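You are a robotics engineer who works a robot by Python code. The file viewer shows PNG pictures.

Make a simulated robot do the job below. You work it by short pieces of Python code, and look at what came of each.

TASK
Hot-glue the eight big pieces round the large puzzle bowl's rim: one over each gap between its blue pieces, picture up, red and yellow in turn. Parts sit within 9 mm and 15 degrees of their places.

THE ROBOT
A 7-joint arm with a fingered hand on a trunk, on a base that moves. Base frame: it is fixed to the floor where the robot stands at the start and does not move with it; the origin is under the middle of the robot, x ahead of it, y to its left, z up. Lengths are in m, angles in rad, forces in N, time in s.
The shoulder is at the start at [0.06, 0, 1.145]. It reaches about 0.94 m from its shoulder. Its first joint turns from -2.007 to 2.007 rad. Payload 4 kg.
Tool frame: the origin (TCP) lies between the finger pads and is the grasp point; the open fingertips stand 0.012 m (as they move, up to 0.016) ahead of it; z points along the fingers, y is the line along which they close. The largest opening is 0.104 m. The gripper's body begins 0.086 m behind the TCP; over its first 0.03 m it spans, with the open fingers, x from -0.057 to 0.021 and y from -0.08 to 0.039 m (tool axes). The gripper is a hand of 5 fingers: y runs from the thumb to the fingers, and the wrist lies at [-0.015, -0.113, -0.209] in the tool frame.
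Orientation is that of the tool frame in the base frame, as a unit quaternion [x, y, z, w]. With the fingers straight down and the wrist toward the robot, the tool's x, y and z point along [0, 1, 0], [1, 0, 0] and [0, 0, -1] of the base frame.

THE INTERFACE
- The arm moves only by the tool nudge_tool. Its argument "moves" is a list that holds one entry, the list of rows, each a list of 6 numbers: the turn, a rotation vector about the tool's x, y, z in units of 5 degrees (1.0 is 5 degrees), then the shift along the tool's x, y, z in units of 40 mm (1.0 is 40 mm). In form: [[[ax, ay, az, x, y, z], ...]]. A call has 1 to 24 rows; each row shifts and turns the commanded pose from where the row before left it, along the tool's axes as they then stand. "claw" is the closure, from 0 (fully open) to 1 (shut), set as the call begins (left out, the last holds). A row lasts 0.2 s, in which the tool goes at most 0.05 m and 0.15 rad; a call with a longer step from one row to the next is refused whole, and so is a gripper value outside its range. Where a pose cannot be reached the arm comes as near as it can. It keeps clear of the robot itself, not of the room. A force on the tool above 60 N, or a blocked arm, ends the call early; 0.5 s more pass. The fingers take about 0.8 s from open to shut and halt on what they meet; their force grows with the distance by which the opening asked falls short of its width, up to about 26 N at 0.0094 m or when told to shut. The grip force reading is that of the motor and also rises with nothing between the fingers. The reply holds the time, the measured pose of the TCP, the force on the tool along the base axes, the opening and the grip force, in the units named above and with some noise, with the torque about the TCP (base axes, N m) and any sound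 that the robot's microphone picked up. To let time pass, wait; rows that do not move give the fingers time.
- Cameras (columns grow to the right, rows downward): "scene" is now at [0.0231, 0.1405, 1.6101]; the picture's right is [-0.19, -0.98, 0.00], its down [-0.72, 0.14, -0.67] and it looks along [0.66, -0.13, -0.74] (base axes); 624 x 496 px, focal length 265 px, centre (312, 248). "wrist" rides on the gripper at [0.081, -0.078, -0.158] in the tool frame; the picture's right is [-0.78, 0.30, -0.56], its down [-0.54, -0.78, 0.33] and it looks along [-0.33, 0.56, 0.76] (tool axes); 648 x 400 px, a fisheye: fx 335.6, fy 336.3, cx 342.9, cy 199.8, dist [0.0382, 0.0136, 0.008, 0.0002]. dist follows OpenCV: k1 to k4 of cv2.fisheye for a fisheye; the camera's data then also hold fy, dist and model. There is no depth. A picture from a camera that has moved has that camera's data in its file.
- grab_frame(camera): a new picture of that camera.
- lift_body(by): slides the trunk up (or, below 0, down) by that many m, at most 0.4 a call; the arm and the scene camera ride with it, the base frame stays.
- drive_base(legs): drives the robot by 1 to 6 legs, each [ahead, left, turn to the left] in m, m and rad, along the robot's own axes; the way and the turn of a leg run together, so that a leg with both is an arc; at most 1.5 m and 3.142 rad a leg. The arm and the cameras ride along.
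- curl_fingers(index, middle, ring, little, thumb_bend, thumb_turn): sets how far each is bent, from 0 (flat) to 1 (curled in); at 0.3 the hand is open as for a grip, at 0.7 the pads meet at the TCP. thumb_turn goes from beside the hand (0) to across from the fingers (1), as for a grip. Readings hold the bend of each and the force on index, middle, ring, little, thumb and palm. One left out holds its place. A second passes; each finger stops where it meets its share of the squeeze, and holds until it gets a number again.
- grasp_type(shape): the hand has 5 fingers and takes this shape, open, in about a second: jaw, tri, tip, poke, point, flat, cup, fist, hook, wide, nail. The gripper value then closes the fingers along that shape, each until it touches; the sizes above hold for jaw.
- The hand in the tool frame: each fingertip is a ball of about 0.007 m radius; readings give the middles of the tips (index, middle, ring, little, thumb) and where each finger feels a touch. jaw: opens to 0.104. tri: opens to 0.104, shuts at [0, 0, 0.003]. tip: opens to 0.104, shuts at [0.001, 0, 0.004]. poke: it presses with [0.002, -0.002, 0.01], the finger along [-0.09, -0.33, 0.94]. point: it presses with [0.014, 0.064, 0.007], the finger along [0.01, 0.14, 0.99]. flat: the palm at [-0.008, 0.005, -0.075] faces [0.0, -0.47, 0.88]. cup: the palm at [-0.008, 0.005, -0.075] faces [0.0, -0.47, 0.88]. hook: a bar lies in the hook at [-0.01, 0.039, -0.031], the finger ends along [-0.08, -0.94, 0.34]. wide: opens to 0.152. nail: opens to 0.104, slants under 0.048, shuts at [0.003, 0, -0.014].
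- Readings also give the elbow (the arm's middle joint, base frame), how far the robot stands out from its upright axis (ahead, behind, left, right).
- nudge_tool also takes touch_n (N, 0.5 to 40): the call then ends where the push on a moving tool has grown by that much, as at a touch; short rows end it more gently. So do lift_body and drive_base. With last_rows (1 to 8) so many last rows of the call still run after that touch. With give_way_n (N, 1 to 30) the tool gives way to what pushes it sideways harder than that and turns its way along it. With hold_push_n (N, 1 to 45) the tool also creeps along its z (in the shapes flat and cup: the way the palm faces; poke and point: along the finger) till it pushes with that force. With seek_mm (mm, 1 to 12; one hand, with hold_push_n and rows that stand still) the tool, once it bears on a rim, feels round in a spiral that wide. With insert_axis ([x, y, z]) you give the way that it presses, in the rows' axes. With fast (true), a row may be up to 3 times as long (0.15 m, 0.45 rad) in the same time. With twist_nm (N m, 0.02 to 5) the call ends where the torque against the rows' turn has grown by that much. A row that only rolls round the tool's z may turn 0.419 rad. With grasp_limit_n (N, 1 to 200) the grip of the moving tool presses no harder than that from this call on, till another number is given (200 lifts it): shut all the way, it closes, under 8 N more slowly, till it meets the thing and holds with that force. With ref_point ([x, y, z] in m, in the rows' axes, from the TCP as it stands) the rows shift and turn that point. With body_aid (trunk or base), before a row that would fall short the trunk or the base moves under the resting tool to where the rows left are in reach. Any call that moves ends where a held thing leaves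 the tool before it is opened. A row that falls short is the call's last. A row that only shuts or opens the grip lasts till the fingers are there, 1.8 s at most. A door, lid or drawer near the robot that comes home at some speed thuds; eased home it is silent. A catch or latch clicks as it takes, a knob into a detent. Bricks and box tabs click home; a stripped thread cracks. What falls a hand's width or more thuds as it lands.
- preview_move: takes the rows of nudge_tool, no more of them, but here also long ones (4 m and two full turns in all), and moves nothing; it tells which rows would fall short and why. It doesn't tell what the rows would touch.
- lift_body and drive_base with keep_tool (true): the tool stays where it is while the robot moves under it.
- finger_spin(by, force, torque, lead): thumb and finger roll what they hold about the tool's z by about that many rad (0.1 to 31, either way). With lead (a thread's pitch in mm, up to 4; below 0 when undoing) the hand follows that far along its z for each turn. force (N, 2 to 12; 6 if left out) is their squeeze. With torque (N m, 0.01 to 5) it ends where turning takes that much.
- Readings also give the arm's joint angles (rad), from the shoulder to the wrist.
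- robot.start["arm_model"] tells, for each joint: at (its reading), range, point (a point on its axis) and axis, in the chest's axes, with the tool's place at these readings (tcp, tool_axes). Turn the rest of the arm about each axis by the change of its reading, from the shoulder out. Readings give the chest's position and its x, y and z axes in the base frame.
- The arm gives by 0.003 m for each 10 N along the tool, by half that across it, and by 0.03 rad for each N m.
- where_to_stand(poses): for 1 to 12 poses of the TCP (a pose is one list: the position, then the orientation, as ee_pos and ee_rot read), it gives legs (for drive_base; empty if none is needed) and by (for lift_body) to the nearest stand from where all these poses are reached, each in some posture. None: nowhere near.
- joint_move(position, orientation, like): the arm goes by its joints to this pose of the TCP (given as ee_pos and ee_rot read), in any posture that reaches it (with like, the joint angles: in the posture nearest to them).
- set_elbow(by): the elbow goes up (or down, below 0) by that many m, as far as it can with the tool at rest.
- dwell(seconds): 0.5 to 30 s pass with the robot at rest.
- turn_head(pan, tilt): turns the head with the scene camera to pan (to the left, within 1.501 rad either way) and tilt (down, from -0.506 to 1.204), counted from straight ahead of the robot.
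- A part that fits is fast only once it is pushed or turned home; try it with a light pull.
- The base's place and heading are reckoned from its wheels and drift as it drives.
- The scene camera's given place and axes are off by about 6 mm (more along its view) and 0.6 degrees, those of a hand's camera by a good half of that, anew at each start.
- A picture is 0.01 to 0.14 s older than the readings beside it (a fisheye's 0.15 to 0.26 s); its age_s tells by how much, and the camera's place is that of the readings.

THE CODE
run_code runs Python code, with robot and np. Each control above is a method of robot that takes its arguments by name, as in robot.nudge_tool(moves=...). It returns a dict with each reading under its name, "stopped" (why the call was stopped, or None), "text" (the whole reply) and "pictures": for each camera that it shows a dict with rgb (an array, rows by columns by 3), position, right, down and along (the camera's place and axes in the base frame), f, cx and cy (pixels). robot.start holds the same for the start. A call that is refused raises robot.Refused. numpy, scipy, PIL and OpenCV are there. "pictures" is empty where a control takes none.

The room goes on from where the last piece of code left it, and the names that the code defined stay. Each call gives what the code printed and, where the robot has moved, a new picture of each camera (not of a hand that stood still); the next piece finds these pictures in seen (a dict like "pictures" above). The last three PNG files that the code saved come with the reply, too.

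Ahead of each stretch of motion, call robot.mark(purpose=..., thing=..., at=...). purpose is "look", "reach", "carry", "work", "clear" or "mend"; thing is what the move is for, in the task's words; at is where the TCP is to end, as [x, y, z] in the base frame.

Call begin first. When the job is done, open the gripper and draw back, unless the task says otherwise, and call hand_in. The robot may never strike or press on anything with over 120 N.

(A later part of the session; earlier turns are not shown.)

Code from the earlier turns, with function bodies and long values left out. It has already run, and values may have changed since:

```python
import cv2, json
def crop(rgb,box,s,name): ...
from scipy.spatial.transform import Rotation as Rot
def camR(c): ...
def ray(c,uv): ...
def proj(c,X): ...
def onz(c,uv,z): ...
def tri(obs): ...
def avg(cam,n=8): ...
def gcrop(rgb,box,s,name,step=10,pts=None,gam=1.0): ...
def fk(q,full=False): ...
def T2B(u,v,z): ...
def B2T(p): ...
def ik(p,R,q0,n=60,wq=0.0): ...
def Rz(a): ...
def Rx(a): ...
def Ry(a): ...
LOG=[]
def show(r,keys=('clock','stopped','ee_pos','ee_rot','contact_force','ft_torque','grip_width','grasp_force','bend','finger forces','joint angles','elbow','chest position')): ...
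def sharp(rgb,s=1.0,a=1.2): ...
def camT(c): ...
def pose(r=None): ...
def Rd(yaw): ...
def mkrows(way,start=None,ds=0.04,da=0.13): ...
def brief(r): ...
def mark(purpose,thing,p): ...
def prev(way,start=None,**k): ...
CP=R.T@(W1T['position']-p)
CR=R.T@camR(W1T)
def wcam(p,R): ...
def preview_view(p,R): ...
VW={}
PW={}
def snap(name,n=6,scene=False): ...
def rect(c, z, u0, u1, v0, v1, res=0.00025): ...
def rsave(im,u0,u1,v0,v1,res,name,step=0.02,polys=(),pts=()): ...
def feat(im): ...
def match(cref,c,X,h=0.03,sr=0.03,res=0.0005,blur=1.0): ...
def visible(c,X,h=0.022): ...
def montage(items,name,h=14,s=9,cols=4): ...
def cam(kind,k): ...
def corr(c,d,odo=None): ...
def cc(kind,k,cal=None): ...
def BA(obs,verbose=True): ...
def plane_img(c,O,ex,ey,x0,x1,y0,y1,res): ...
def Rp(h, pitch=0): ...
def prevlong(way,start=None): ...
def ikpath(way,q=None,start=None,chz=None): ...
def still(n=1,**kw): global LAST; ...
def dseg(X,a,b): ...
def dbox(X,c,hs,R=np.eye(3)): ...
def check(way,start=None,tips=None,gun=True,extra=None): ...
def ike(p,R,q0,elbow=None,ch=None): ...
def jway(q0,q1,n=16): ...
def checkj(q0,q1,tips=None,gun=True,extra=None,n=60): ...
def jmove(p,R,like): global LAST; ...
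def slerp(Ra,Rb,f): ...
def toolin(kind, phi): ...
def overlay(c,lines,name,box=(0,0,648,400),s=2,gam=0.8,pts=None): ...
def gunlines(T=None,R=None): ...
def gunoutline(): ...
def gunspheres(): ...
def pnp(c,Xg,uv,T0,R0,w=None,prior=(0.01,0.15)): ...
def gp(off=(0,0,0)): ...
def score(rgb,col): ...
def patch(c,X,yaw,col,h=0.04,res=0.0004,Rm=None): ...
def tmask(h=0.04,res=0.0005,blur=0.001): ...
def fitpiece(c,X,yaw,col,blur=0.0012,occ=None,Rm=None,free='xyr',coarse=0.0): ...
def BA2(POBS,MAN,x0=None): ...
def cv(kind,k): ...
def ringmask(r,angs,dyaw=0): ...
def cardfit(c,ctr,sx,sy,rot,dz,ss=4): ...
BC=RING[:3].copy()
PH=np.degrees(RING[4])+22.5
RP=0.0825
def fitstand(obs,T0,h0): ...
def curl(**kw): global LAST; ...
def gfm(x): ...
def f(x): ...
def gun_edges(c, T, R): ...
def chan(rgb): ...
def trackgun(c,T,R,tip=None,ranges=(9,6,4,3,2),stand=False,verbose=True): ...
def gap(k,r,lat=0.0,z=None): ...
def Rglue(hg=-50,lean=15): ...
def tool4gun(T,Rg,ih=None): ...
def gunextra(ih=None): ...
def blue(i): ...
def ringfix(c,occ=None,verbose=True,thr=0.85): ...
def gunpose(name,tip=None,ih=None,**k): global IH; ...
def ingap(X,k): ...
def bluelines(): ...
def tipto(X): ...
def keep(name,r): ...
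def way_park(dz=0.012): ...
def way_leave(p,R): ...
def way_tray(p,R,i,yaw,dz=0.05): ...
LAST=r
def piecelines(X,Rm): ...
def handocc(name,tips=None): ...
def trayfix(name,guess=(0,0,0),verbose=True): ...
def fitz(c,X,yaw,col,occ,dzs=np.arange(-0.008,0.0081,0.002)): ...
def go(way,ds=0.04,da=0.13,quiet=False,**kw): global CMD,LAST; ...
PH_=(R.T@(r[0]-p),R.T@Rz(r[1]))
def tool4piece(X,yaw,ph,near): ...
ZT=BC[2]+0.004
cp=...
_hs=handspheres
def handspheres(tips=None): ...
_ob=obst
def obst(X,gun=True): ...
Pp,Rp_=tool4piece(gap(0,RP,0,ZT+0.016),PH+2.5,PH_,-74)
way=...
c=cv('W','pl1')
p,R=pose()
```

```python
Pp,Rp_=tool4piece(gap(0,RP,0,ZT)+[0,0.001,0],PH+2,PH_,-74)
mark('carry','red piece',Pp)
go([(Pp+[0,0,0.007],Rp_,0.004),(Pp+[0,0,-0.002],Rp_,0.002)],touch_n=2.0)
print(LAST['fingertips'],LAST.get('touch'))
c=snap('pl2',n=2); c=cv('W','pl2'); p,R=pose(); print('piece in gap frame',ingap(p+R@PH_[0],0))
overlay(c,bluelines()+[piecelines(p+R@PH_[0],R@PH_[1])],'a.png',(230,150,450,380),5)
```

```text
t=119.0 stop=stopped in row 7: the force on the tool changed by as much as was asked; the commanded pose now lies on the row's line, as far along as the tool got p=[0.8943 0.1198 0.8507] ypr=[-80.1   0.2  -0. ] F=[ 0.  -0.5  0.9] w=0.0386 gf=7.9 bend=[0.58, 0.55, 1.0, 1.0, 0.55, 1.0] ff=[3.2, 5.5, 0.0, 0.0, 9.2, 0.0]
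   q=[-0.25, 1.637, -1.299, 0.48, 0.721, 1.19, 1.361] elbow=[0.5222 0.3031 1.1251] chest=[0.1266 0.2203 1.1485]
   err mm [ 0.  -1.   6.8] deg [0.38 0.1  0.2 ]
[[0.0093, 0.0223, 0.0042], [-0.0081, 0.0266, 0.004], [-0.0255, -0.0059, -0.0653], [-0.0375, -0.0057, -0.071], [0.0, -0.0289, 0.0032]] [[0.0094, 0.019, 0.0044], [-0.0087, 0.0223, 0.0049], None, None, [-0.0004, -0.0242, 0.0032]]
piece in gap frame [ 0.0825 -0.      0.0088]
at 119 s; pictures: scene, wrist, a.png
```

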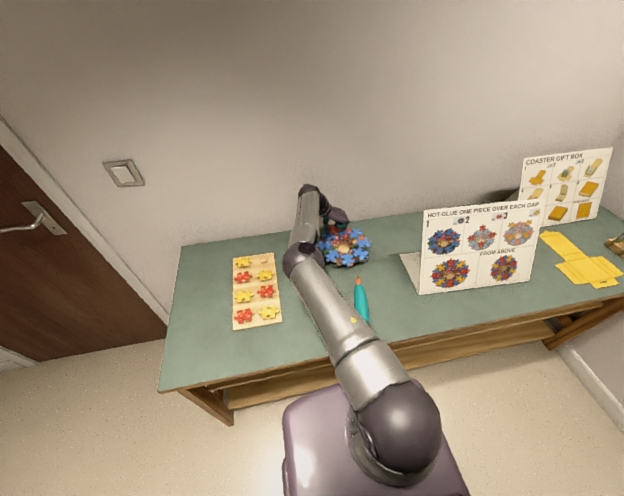

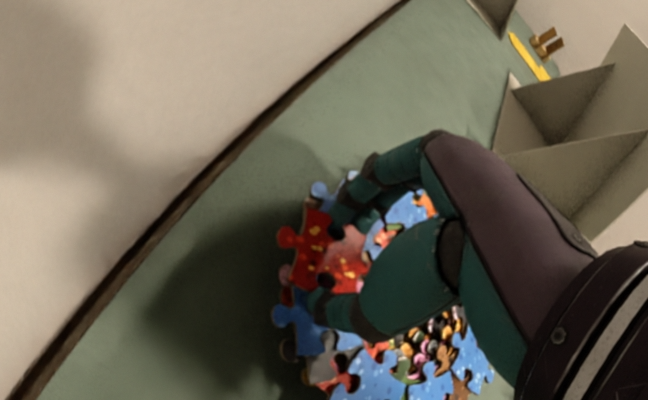

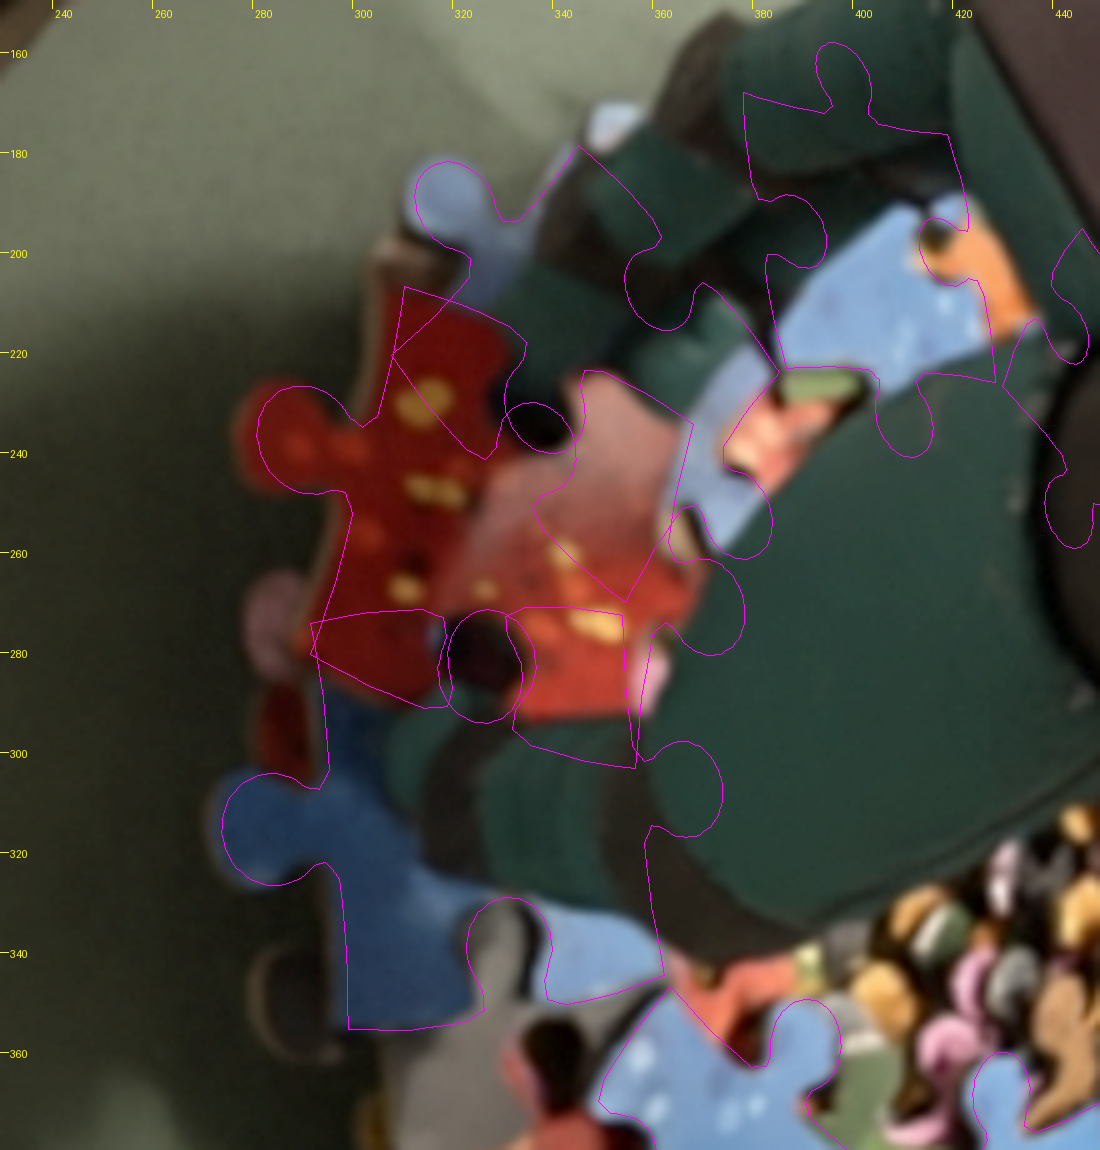

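```python
p,R=pose(); Xc=p+R@PH_[0]
mark('work','red piece',np.r_[Xc[:2],0.854])
go([(p,R),(p,R),(p+[0,0,0.004],R),(p+[0,0,0.011],R)],claw=0.46)
c=snap('pl3',n=1)
Pq=np.r_[Xc[:2]-0.002*Rz(PH)[:2,0],p[2]+0.011]
go([(Pq,R)]*3,claw=0.93)
go([(Pq+[0,0,-0.012],R,0.002)],touch_n=3.5)
r=still(3); print(r['mean force'],r['fingertips'],r.get('touch'))
c=snap('pl4',n=2)
gcrop(sharp(VW['pl3']['rgb']),(230,150,450,380),5,'a.png',gam=0.7);gcrop(sharp(c['rgb']),(230,150,450,380),5,'b.png',gam=0.7)
A=np.array([np.r_[PW[k][1].T@(VW[k]['position']-PW[k][0]),Rot.from_matrix(CR.T@PW[k][1].T@camR(VW[k])).as_rotvec()] for k in PW]); print(A.mean(0),A.std(0),np.median(A,0))
```

```text
t=121.1 stop=None p=[0.8946 0.1211 0.8611] ypr=[-80.1   0.2  -0. ] F=[-0.   0.1  1. ] w=0.0571 gf=0.0 bend=[0.48, 0.48, 0.95, 0.96, 0.48, 1.0] ff=[0.0, 0.1, 0.0, 0.0, 0.1, 0.1]
   q=[-0.26, 1.618, -1.297, 0.499, 0.717, 1.194, 1.347] elbow=[0.5223 0.3053 1.1343] chest=[0.1267 0.2203 1.1485]
   err mm [ 0.3  1.3 -0.6] deg [0. 0. 0.]
t=122.2 stop=None p=[0.8953 0.1209 0.8608] ypr=[-80.1   0.2  -0. ] F=[ 0.  -0.1 -0.6] w=0.01 gf=3.7 bend=[0.67, 0.67, 0.95, 0.96, 0.65, 1.0] ff=[0.0, 0.0, 0.0, 0.0, 0.0, 0.0]
   q=[-0.258, 1.618, -1.297, 0.496, 0.716, 1.196, 1.349] elbow=[0.5223 0.3053 1.1343] chest=[0.1267 0.2203 1.1485]
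   err mm [ 0.6 -1.  -0.9] deg [0. 0. 0.]
t=124.3 stop=stopped in row 6: the force on the tool changed by as much as was asked; the commanded pose now lies on the row's line, as far along as the tool got p=[0.8955 0.1218 0.8527] ypr=[-80.1   0.1  -0. ] F=[0.1 0.  1.8] w=0.0074 gf=0.0 bend=[0.67, 0.67, 0.95, 0.96, 0.67, 1.0] ff=[1.5, 0.0, 0.0, 0.1, 0.0, 0.0]
   q=[-0.25, 1.632, -1.293, 0.473, 0.71, 1.196, 1.365] elbow=[0.5236 0.3017 1.1253] chest=[0.1266 0.2204 1.1485]
   err mm [ 0.8 -0.1  3. ] deg [-0.11 -0.02  0.  ]
t=125.1 stop=None p=[0.895  0.1221 0.8529] ypr=[-80.1   0.1   0.1] F=[ 1.3 -0.5  2.3] w=0.0073 gf=0.0 bend=[0.67, 0.67, 0.95, 0.96, 0.67, 1.0] ff=[2.1, 0.0, 0.0, 0.0, 0.1, 0.0]
   q=[-0.255, 1.63, -1.292, 0.483, 0.712, 1.19, 1.363] elbow=[0.5254 0.3048 1.1269] chest=[0.1265 0.2203 1.1485]
[0.94, -0.19, 2.15] [[0.0085, 0.0101, 0.0036], [-0.0087, 0.0117, 0.0036], [-0.0247, -0.0073, -0.0554], [-0.036, -0.0084, -0.0611], [0.0005, -0.0119, 0.0031]] [[0.0122, 0.0118, 0.0117], None, None, None, None]
[ 0.0812 -0.0787 -0.1587 -0.0021  0.0015  0.0007] [0.001  0.0008 0.0008 0.0009 0.0011 0.001 ] [ 0.081  -0.0787 -0.1587 -0.002   0.0017  0.0006]
at 125 s; pictures: scene, wrist, a.png, b.png
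```

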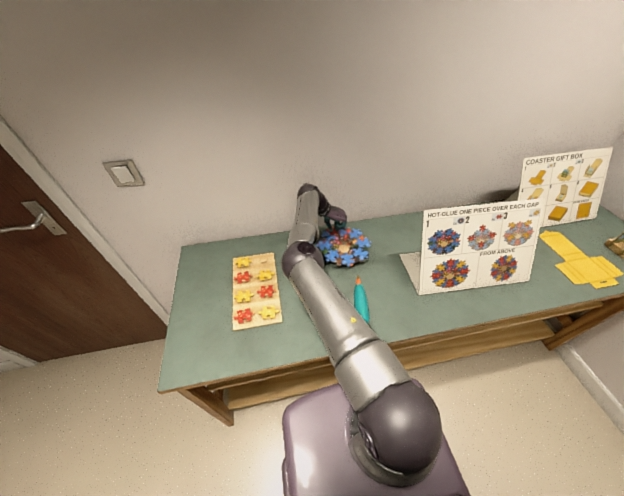

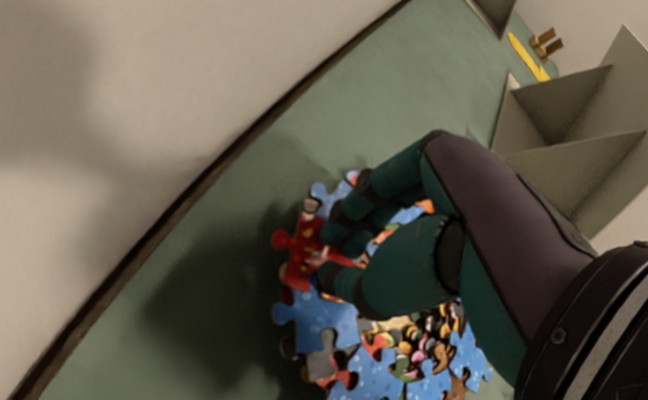

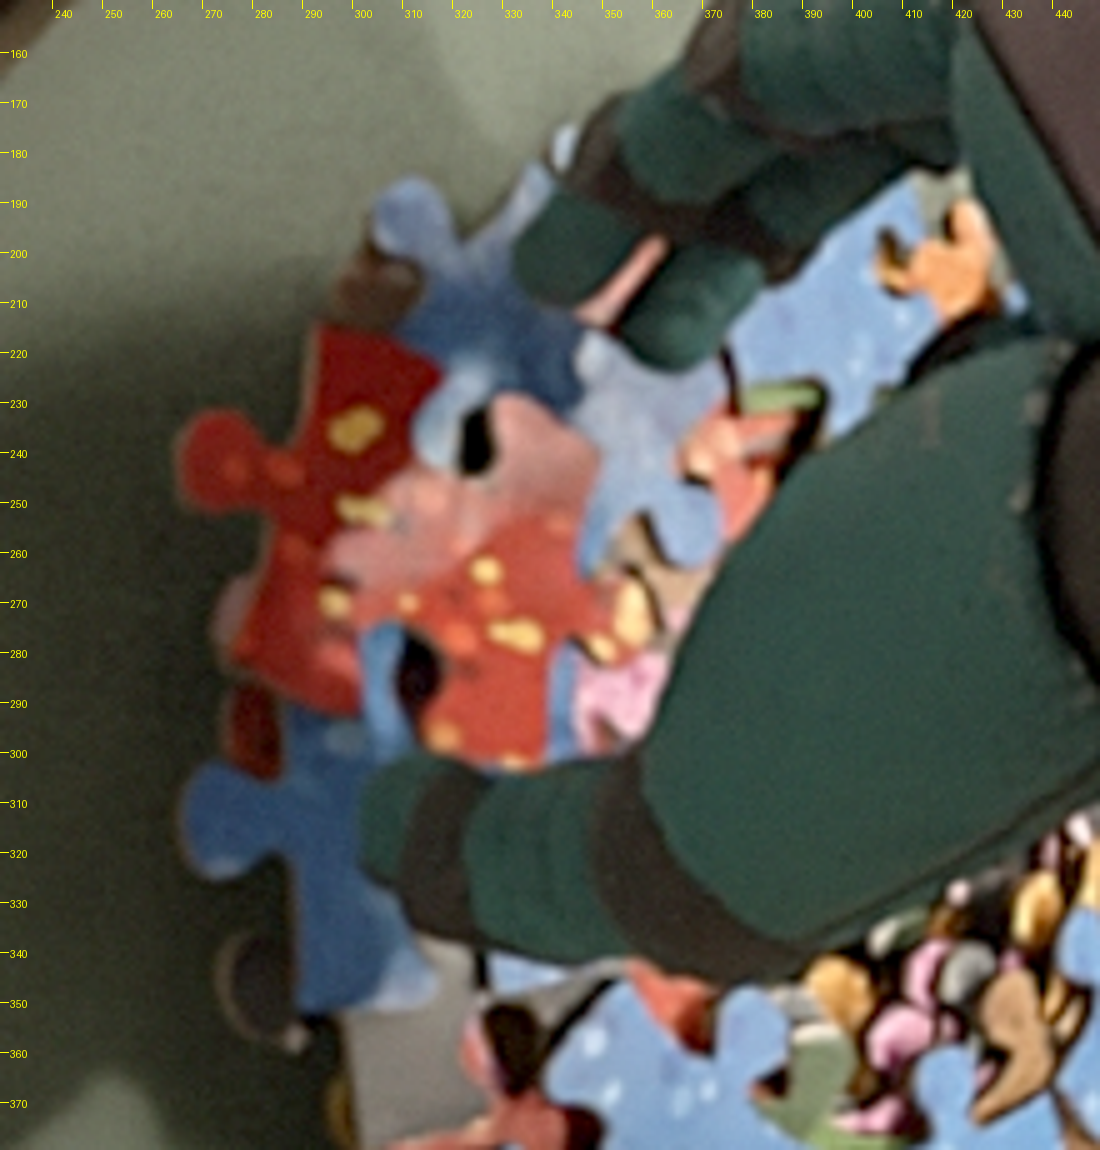

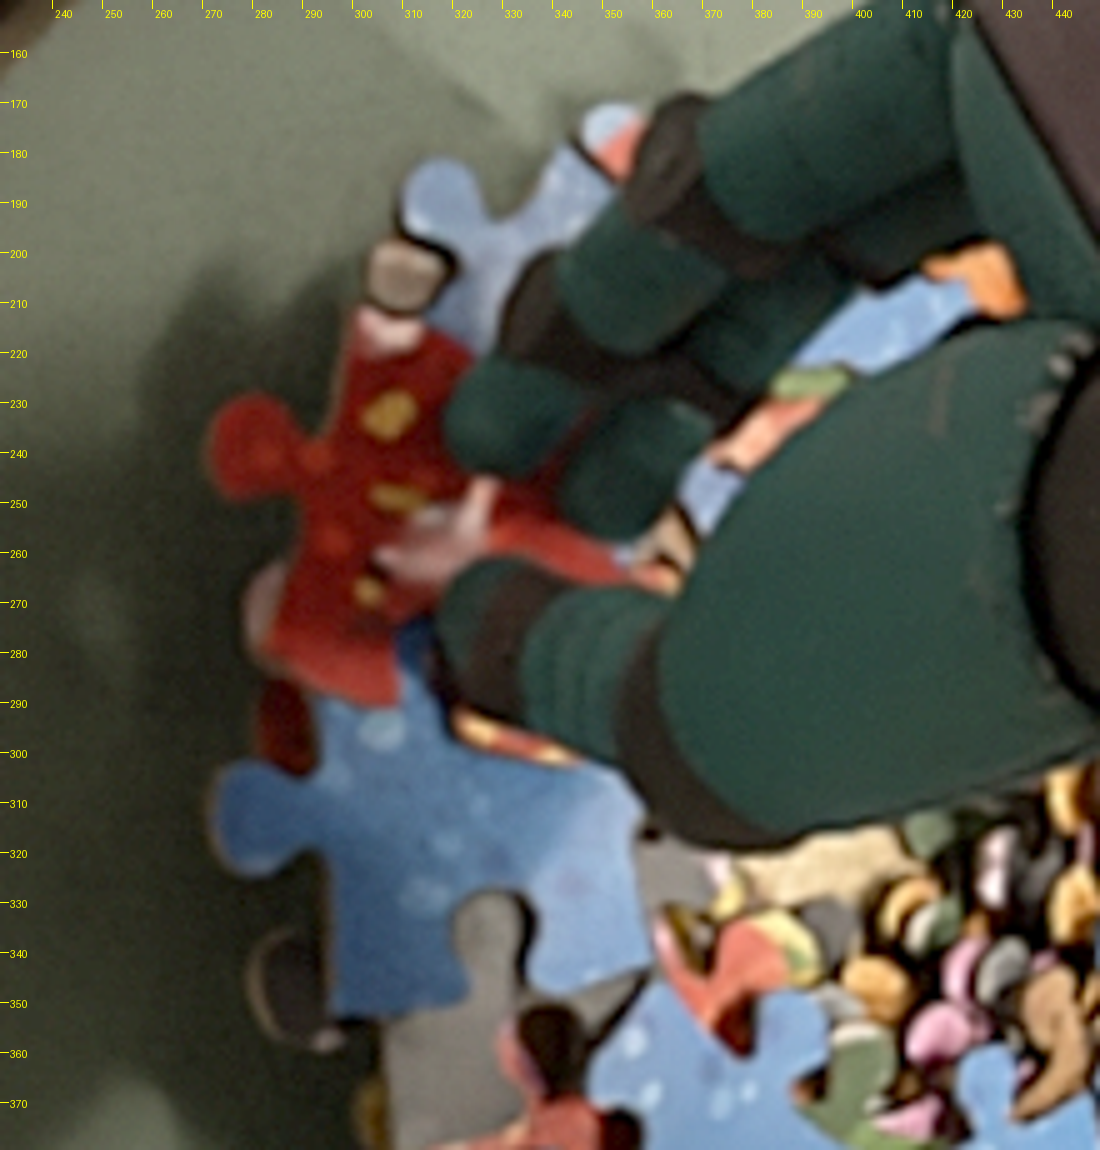

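```python
CP=np.median(A,0)[:3]; CR=CR@Rot.from_rotvec(np.median(A,0)[3:]).as_matrix()
_snap=snap
def snap(name,n=3,scene=False):
    c=_snap(name,n,scene); Rt=camR(c)@CR.T; PW[name]=(c['position']-Rt@CP,Rt); return c
mark('work','red piece',pose()[0])
r=robot.dwell(seconds=8); LAST=r; LOG.append(r); brief(r); print(r.get('mean force'))
c=snap('t0',n=4)
p,R=pose()
go([(p-0.004*Rz(PH)[:,0]+[0,0,-0.0005],R,0.001)]+[(p-0.004*Rz(PH)[:,0]+[0,0,-0.0005],R)]*2); print(LAST.get('mean force'),LAST['fingertips'],LAST.get('touch'))
c=snap('t1',n=4)
def shiftof(a,b,box):
    x0,y0,x1,y1=box; A_=VW[a]['rgb'][y0:y1,x0:x1].astype(np.float32);B_=VW[b]['rgb'][y0-10:y1+10,x0-10:x1+10].astype(np.float32)
    A_=cv2.resize(A_,None,fx=4,fy=4,interpolation=cv2.INTER_CUBIC);B_=cv2.resize(B_,None,fx=4,fy=4,interpolation=cv2.INTER_CUBIC)
    m=cv2.matchTemplate(feat(B_),feat(A_),cv2.TM_CCOEFF_NORMED);_,s,_,(x,y)=cv2.minMaxLoc(m);return (x/4-10,y/4-10,round(s,2))
print('red knob',shiftof('t0','t1',(264,222,298,256)),'blue knob',shiftof('t0','t1',(266,298,300,330)),'blue knob2',shiftof('t0','t1',(302,176,330,198)))
gcrop(sharp(VW['t0']['rgb']),(250,160,400,370),5,'a.png',gam=0.7);gcrop(sharp(c['rgb']),(250,160,400,370),5,'b.png',gam=0.7)
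```

```text
t=133.1 stop=None p=[0.8951 0.1219 0.8527] ypr=[-80.1   0.1  -0. ] F=[ 0.3 -1.3  2. ] w=0.0083 gf=0.1 bend=[0.67, 0.67, 0.95, 0.96, 0.67, 1.0] ff=[0.6, 1.2, 0.1, 0.0, 0.0, 0.0]
   q=[-0.251, 1.63, -1.293, 0.478, 0.71, 1.194, 1.363] elbow=[0.5219 0.303  1.1269] chest=[0.1265 0.2203 1.1485]
[-0.11, -0.16, 2.04]
t=134.7 stop=None p=[0.8918 0.12   0.8519] ypr=[-80.1   0.2  -0. ] F=[0.2 0.1 1.2] w=0.0083 gf=0.0 bend=[0.67, 0.68, 0.95, 0.96, 0.67, 1.0] ff=[0.0, 0.5, 0.0, 0.0, 1.6, 0.1]
   q=[-0.271, 1.625, -1.286, 0.522, 0.714, 1.175, 1.347] elbow=[0.5186 0.3119 1.1308] chest=[0.1265 0.2203 1.1485]
   err mm [ 0.5 -0.8 -0.3] deg [ 0.11  0.02 -0.  ]
[0.8, 0.43, 1.82] [[0.0091, 0.0101, 0.0045], [-0.0094, 0.0104, 0.0027], [-0.0247, -0.0073, -0.0554], [-0.036, -0.0084, -0.0611], [0.0005, -0.0119, 0.0031]] [None, [-0.0135, 0.0076, 0.0113], None, None, [-0.0015, -0.0145, 0.0113]]
red knob (-4.0, -1.25, 0.99) blue knob (-5.5, -2.25, 0.98) blue knob2 (-4.5, -3.0, 0.99)
at 135 s; pictures: scene, wrist, a.png, b.png
```

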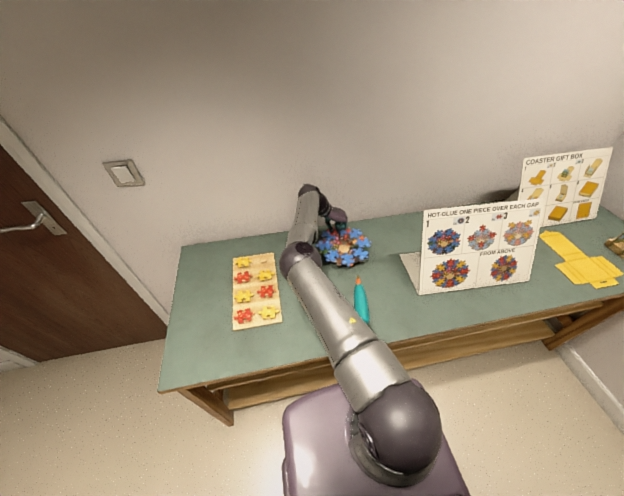

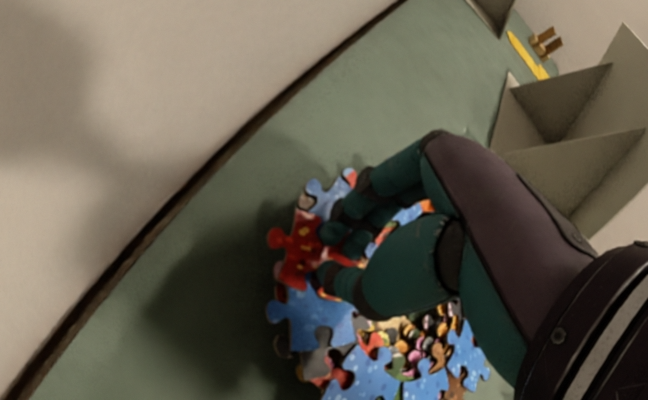

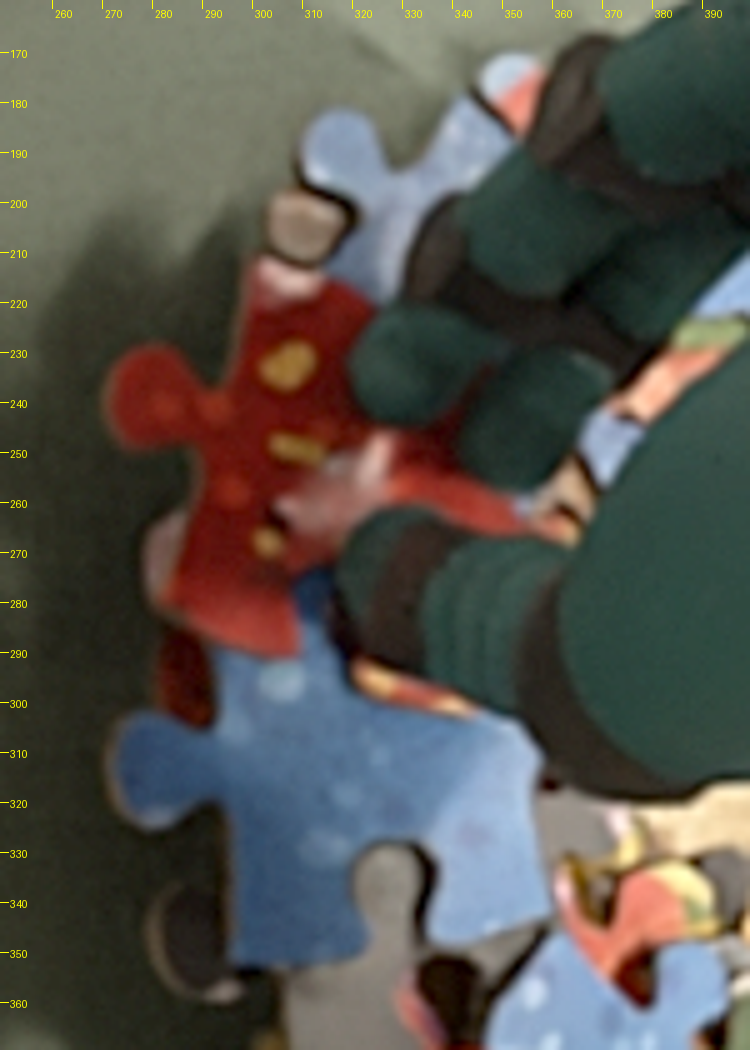

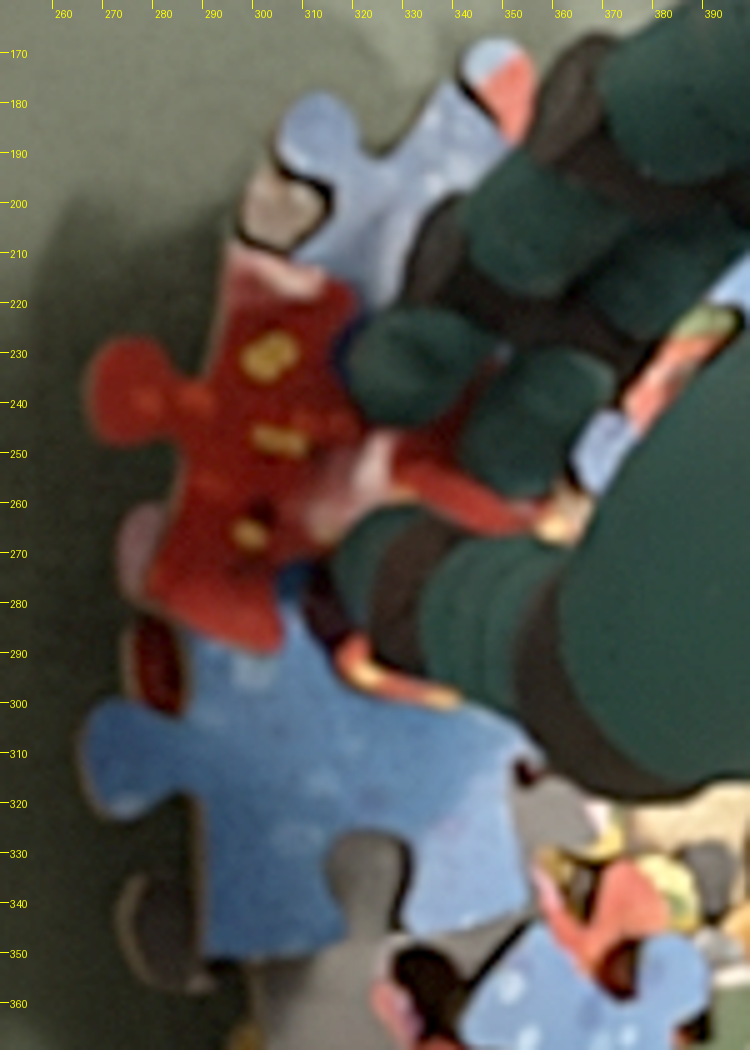

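```python
p,R=pose()
mark('clear','red piece',p+[0,0,0.012])
go([(p+[0.001,0.001,0.006],R),(p+[0.002,0.001,0.012],R),(p+[0.002,0.001,0.012],R)],claw=0.45)
c=snap('t2',n=6)
def relshift(a,b,X,z,h=0.009):
    ca,cb=cv('W',a),cv('W',b); X=np.r_[X[:2],z]
    A_=rect(ca,z,X[0]-h,X[0]+h,X[1]-h,X[1]+h,0.0001);B_=rect(cb,z,X[0]-h-.005,X[0]+h+.005,X[1]-h-.005,X[1]+h+.005,0.0001)
    m=cv2.matchTemplate(feat(B_),feat(A_),cv2.TM_CCOEFF_NORMED);_,s,_,(x,y)=cv2.minMaxLoc(m);return np.array([(50-y)*0.1,(50-x)*0.1]),round(s,2)
kb=[blue(i)[0]+Rz(blue(i)[1])@[0.028,0,0] for i in(0,1)]; kr=gap(0,RP+0.028)
for b in ['pl4','t0','t1','t2']:
    d0=[relshift('pl3',b,k,BC[2]) for k in kb]; dr=relshift('pl3',b,kr,BC[2]+0.003); print(b,d0,dr,'rel',dr[0]-(d0[0][0]+d0[1][0])/2)
gcrop(sharp(c['rgb']),(230,150,450,380),5,'a.png',gam=0.7)
```

```text
t=135.8 stop=None p=[0.8944 0.1216 0.864 ] ypr=[-80.1   0.2  -0. ] F=[-0.  -0.3  0.7] w=0.0578 gf=0.1 bend=[0.48, 0.48, 0.95, 0.96, 0.47, 1.0] ff=[0.1, 0.1, 0.0, 0.1, 0.0, 0.0]
   q=[-0.265, 1.609, -1.286, 0.511, 0.707, 1.19, 1.344] elbow=[0.5273 0.3096 1.1376] chest=[0.1267 0.2203 1.1485]
   err mm [0.7 0.6 0.1] deg [0. 0. 0.]
pl4 [(array([1.1, 3.2]), 0.87), (array([1.2, 2.4]), 0.98)] (array([0.9, 2.8]), 0.99) rel [-0.25  0.  ]
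t0 [(array([1. , 3.1]), 0.89), (array([1.1, 2.4]), 0.98)] (array([1. , 2.8]), 0.99) rel [-0.05  0.05]
t1 [(array([-0.7,  1.9]), 0.87), (array([-0.7,  1.7]), 0.98)] (array([-2.,  2.]), 0.99) rel [-1.3  0.2]
t2 [(array([0.6, 1.5]), 0.96), (array([0.7, 1.5]), 0.99)] (array([-0.6,  0.7]), 0.99) rel [-1.25 -0.8 ]
at 136 s; pictures: scene, wrist, a.png
```

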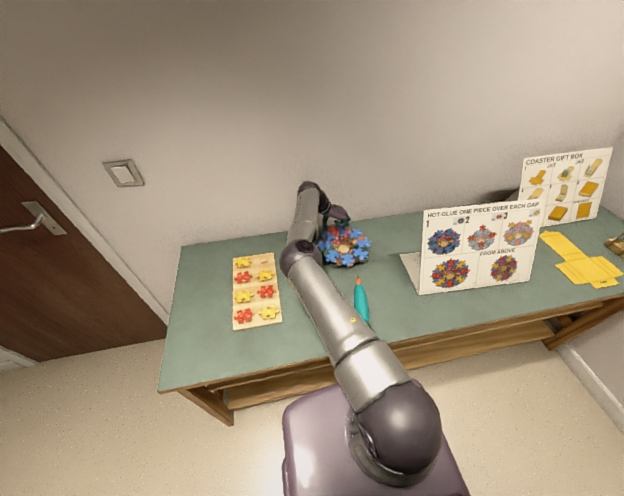

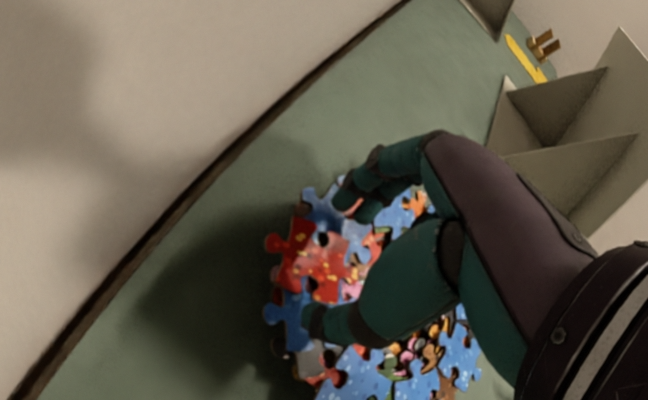

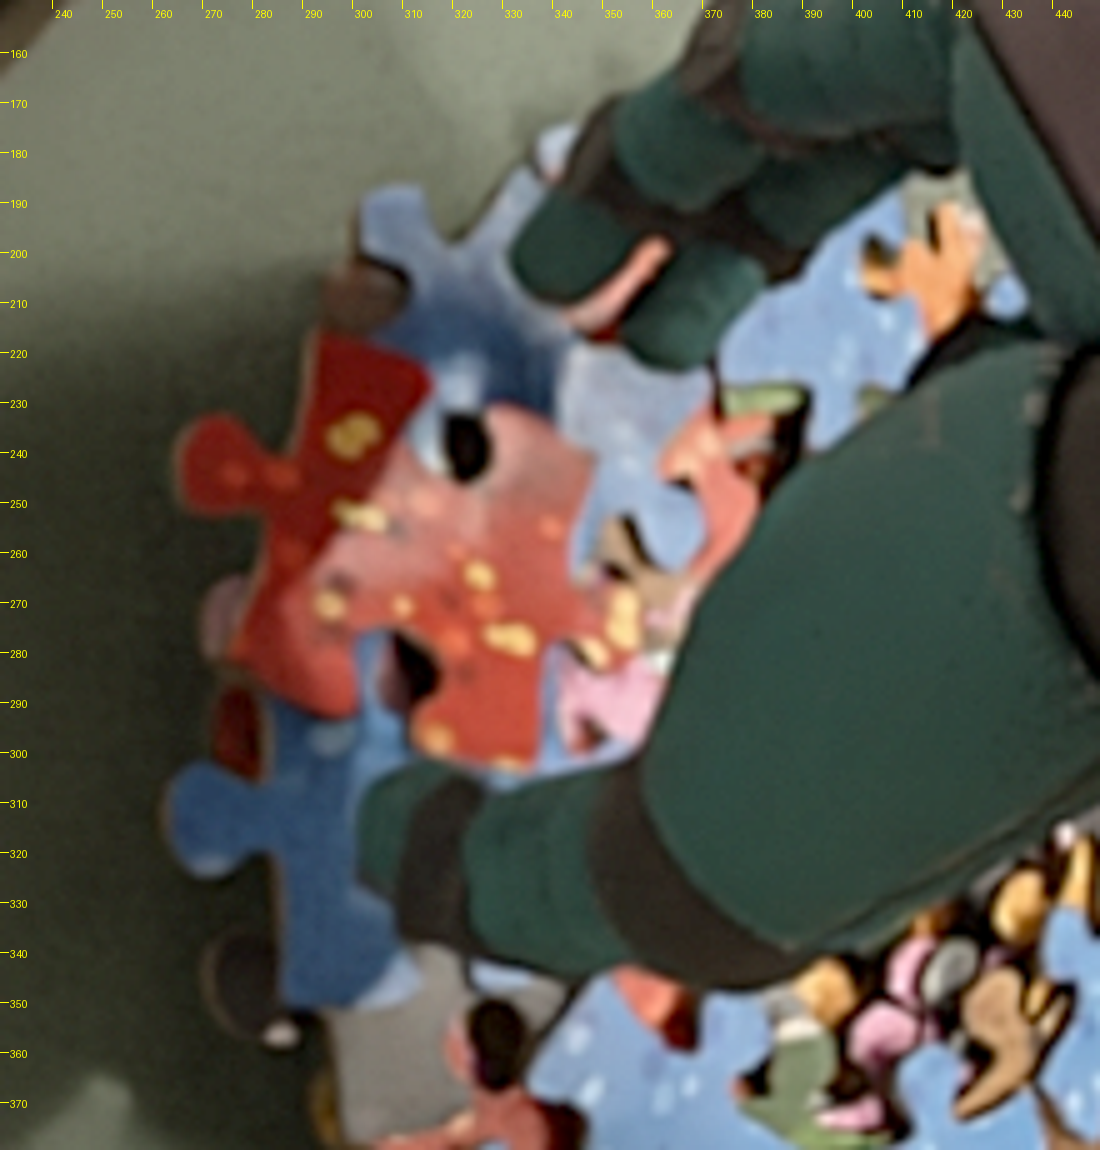

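```python
r=robot.dwell(seconds=30); LAST=r; LOG.append(r)
c=snap('t3',n=4); c=cv('W','t3')
r=fitpiece(c,gap(0,RP,0,BC[2]+0.003),PH,'r',occ=handocc('t3'),coarse=0.004,blur=0.0007); print(r,ingap(r[0],0))
p,R=pose(); X=r[0]; Rt=Rd(r[1]-90); Pt=np.r_[X[:2],0.8515]
check([(Pt,Rt)])
mark('work','red piece',Pt)
go([(Pt+[0,0,0.003],Rt,0.005),(Pt,Rt,0.002)],touch_n=2)
r=still(1,claw=1.0,grasp_limit_n=6); print(r['fingertips'],r.get('touch'))
c=snap('t4',n=4)
gcrop(sharp(c['rgb']),(230,150,450,380),5,'a.png',gam=0.7)
```

```text
(array([0.8988, 0.1232, 0.8413]), np.float64(17.22360811412067), np.float64(0.8307736912732311), np.float64(0.8237566393046837)) [0.0848 0.0001 0.003 ]
 seg 0 {'wall': (0.011, 37, 0.25), 'bowl': (-0.006, 5, 1.0)}
t=167.2 stop=None p=[0.9    0.1258 0.8507] ypr=[-73.   -0.2  -0. ] F=[ 0.3 -0.6 -0.4] w=0.0571 gf=0.0 bend=[0.48, 0.48, 0.95, 0.96, 0.48, 1.0] ff=[0.0, 0.0, 0.0, 0.0, 0.0, 0.1]
   q=[-0.304, 1.613, -1.26, 0.593, 0.712, 1.063, 1.229] elbow=[0.5162 0.3236 1.1338] chest=[0.1267 0.2204 1.1485]
   err mm [ 1.2  2.5 -0.8] deg [-0.22 -0.06 -0.25]
t=168.6 stop=None p=[0.8977 0.1246 0.8522] ypr=[-73.1  -0.3  -0. ] F=[0.7 0.1 2.7] w=0.0306 gf=6.0 bend=[0.62, 0.59, 0.97, 0.98, 0.57, 1.0] ff=[1.7, 3.4, 0.0, 0.0, 5.2, 0.0]
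   q=[-0.302, 1.613, -1.26, 0.59, 0.71, 1.065, 1.23] elbow=[0.5162 0.3236 1.1338] chest=[0.1265 0.2203 1.1485]
[[0.0076, 0.0193, 0.003], [-0.0093, 0.0209, 0.0035], [-0.025, -0.0065, -0.0575], [-0.0358, -0.0078, -0.0642], [-0.0003, -0.0247, 0.0025]] [[0.0093, 0.0195, 0.0113], [-0.0095, 0.0192, 0.0106], None, None, [0.0, -0.0275, 0.0113]]
at 169 s; pictures: scene, wrist, a.png
```

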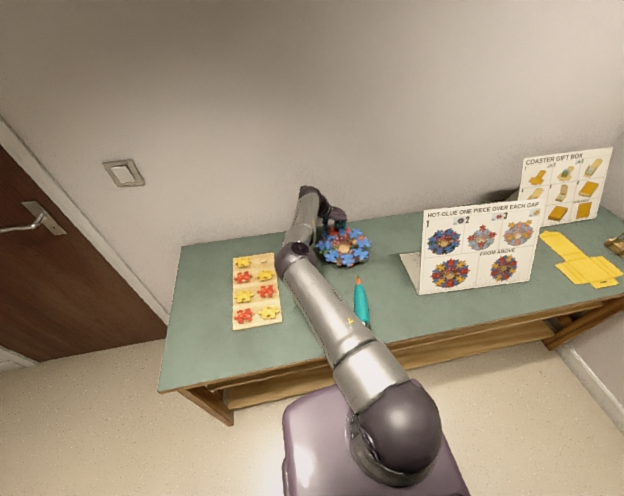

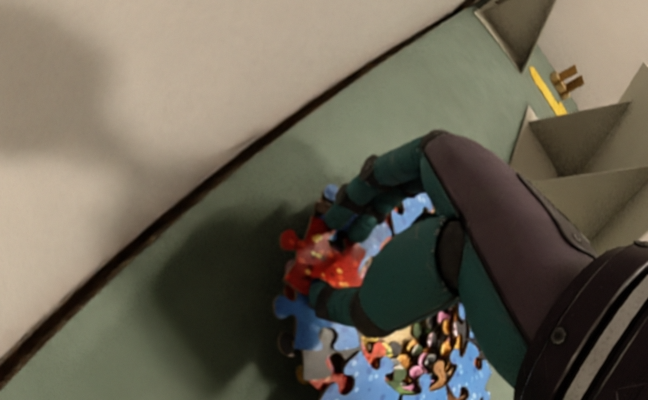

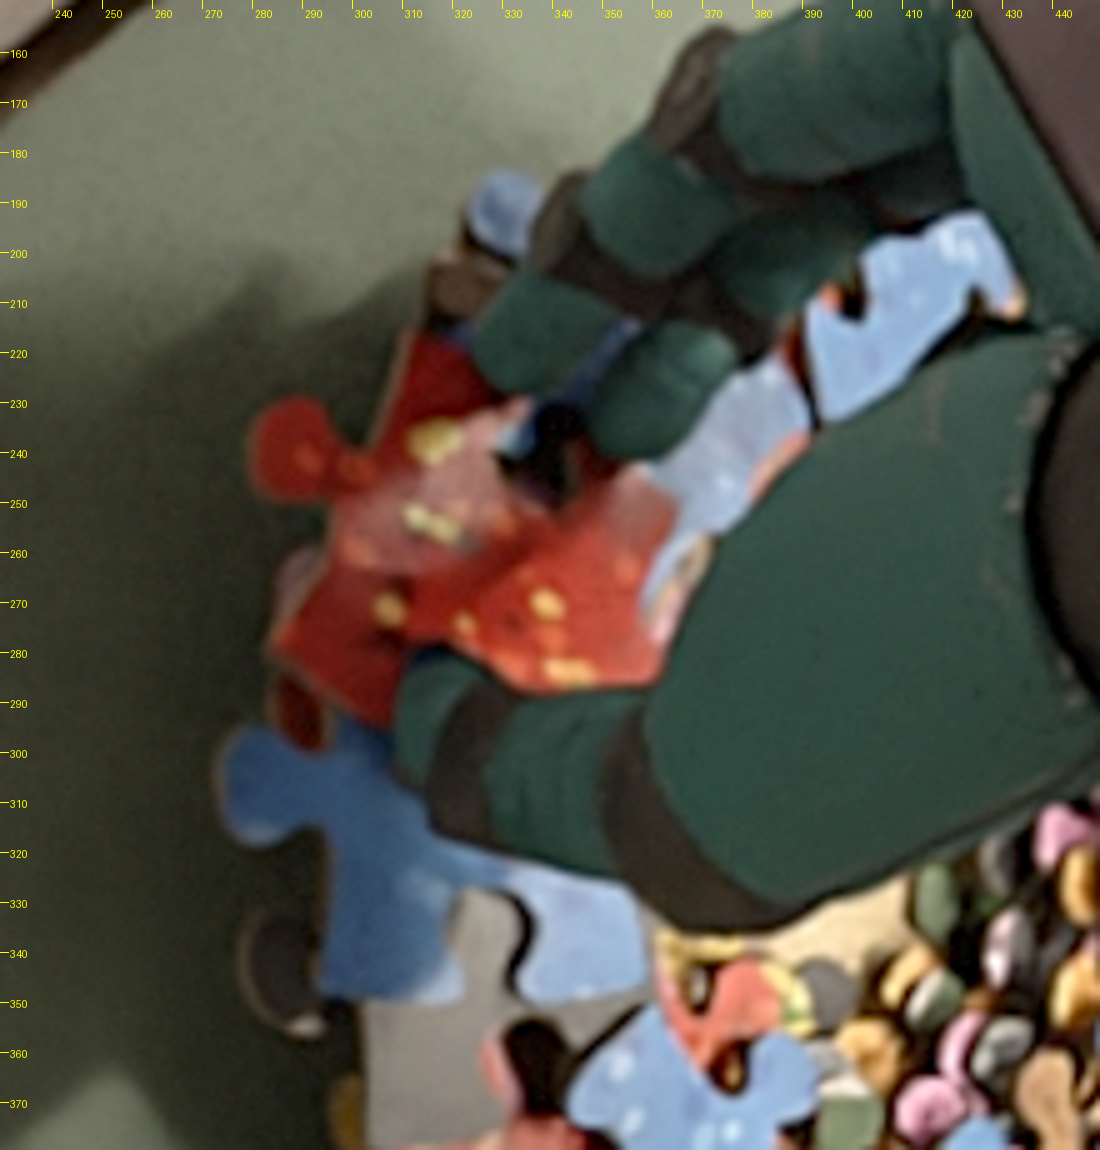

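```python
p,R=pose()
go([(p-0.004*Rz(PH)[:,0],R,0.001)]+[(p-0.004*Rz(PH)[:,0],R)]*2); print(LAST.get('mean force'),LAST['fingertips'],LAST.get('touch'))
c=snap('t5',n=4)
for b in ['t2','t3','t4','t5']:
    d0=[relshift('pl3',b,k,BC[2]) for k in kb]; dr=relshift('pl3',b,kr,BC[2]+0.003); print(b,d0,dr,'rel',dr[0]-d0[1][0])
gcrop(sharp(c['rgb']),(230,150,450,380),5,'a.png',gam=0.7)
```

```text
t=170.2 stop=None p=[0.8942 0.1251 0.8518] ypr=[-73.1  -0.3  -0. ] F=[ 0.7 -1.   3. ] w=0.0302 gf=6.5 bend=[0.62, 0.59, 1.0, 1.0, 0.56, 1.0] ff=[2.9, 3.3, 0.0, 0.0, 5.5, 0.1]
   q=[-0.321, 1.606, -1.255, 0.632, 0.714, 1.047, 1.215] elbow=[0.515  0.327  1.1359] chest=[0.1264 0.2204 1.1485]
   err mm [ 0.3  1.6 -0.4] deg [0. 0. 0.]
[1.0, -0.13, 2.5] [[0.0083, 0.0181, 0.0036], [-0.0093, 0.0209, 0.0035], [-0.0243, -0.0055, -0.0647], [-0.0361, -0.0044, -0.0694], [-0.0003, -0.0247, 0.0025]] [[0.0098, 0.0179, 0.0106], [-0.01, 0.0189, 0.0115], None, None, [0.0005, -0.027, 0.0112]]
t2 [(array([0.6, 1.5]), 0.96), (array([0.7, 1.5]), 0.99)] (array([-0.6,  0.7]), 0.99) rel [-1.3 -0.8]
t3 [(array([0.6, 1.8]), 0.95), (array([0.7, 1.5]), 0.99)] (array([-0.6,  0.9]), 0.99) rel [-1.3 -0.6]
t4 [(array([0.8, 2.6]), 0.71), (array([-0.4,  1.8]), 0.99)] (array([-1.9,  4.8]), 0.94) rel [-1.5  3. ]
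t5 [(array([0.7, 2.8]), 0.89), (array([0.2, 2.6]), 0.98)] (array([-5.,  5.]), 0.66) rel [-5.2  2.4]
at 170 s; pictures: scene, wrist, a.png
```

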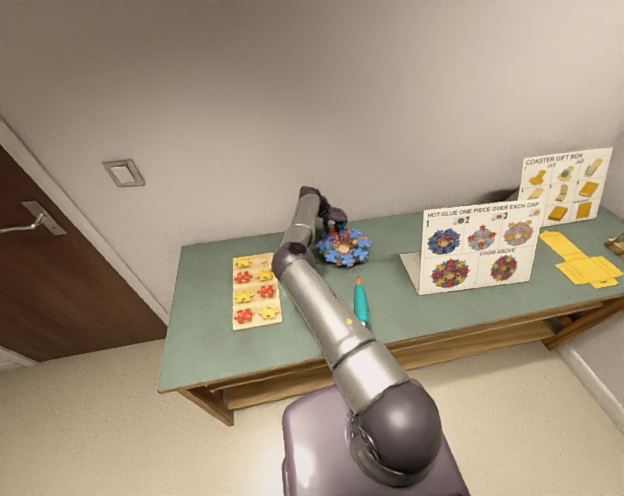

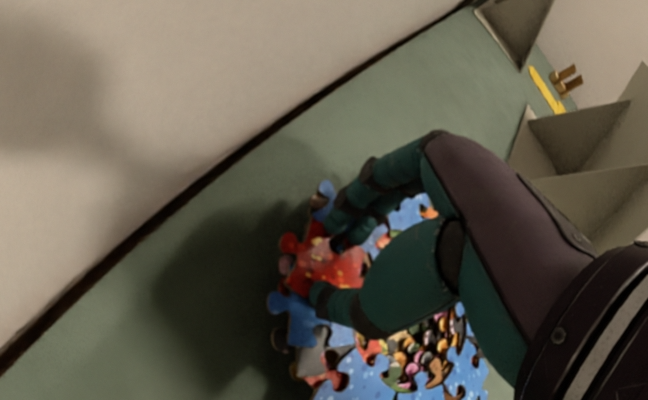

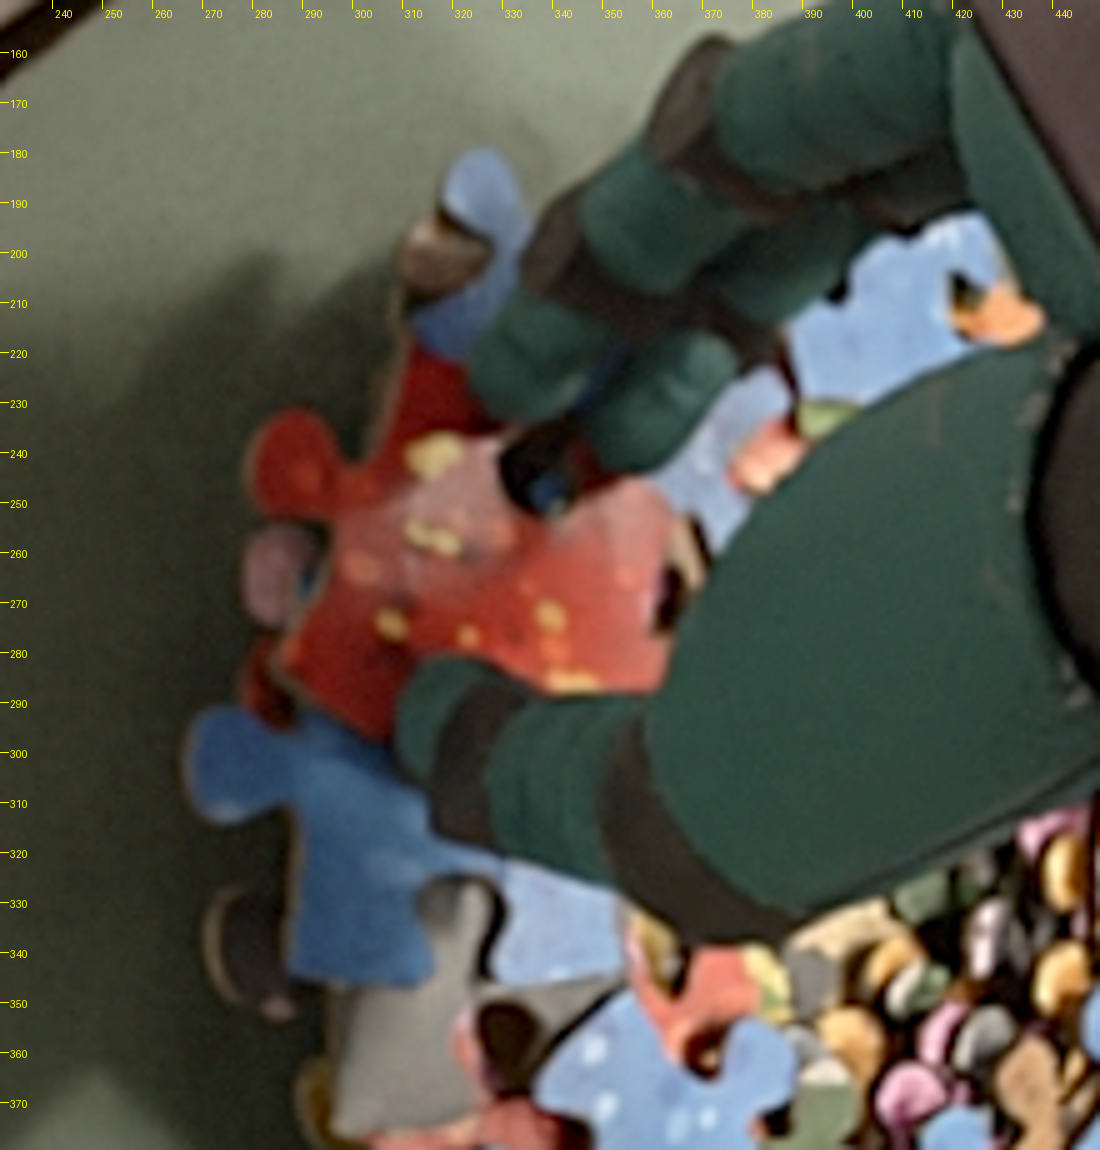

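```python
p,R=pose()
mark('mend','red piece',p+[0,0,0.012])
go([(p+[0,0,0.012],R,0.004)])
print(LAST['fingertips'],LAST.get('touch'))
c=snap('t6',n=4)
gcrop(sharp(c['rgb']),(230,150,450,380),5,'a.png',gam=0.7)
```

```text
t=171.2 stop=None p=[0.8933 0.1246 0.8617] ypr=[-73.1  -0.3  -0. ] F=[-0.2  0.  -0.1] w=0.0294 gf=4.2 bend=[0.62, 0.59, 1.0, 1.0, 0.56, 1.0] ff=[1.5, 2.0, 0.0, 0.0, 3.8, 0.0]
   q=[-0.328, 1.587, -1.253, 0.648, 0.709, 1.054, 1.204] elbow=[0.5147 0.3293 1.1437] chest=[0.1266 0.2204 1.1485]
   err mm [-0.9 -0.6 -2.1] deg [0. 0. 0.]
[[0.0083, 0.0181, 0.0036], [-0.0093, 0.0209, 0.0035], [-0.024, -0.0051, -0.0641], [-0.0372, -0.0057, -0.0688], [-0.0003, -0.0247, 0.0025]] [[0.0108, 0.0175, 0.0112], [-0.0092, 0.0193, 0.0106], None, None, [0.0017, -0.0271, 0.0112]]
at 171 s; pictures: scene, wrist, a.png
```

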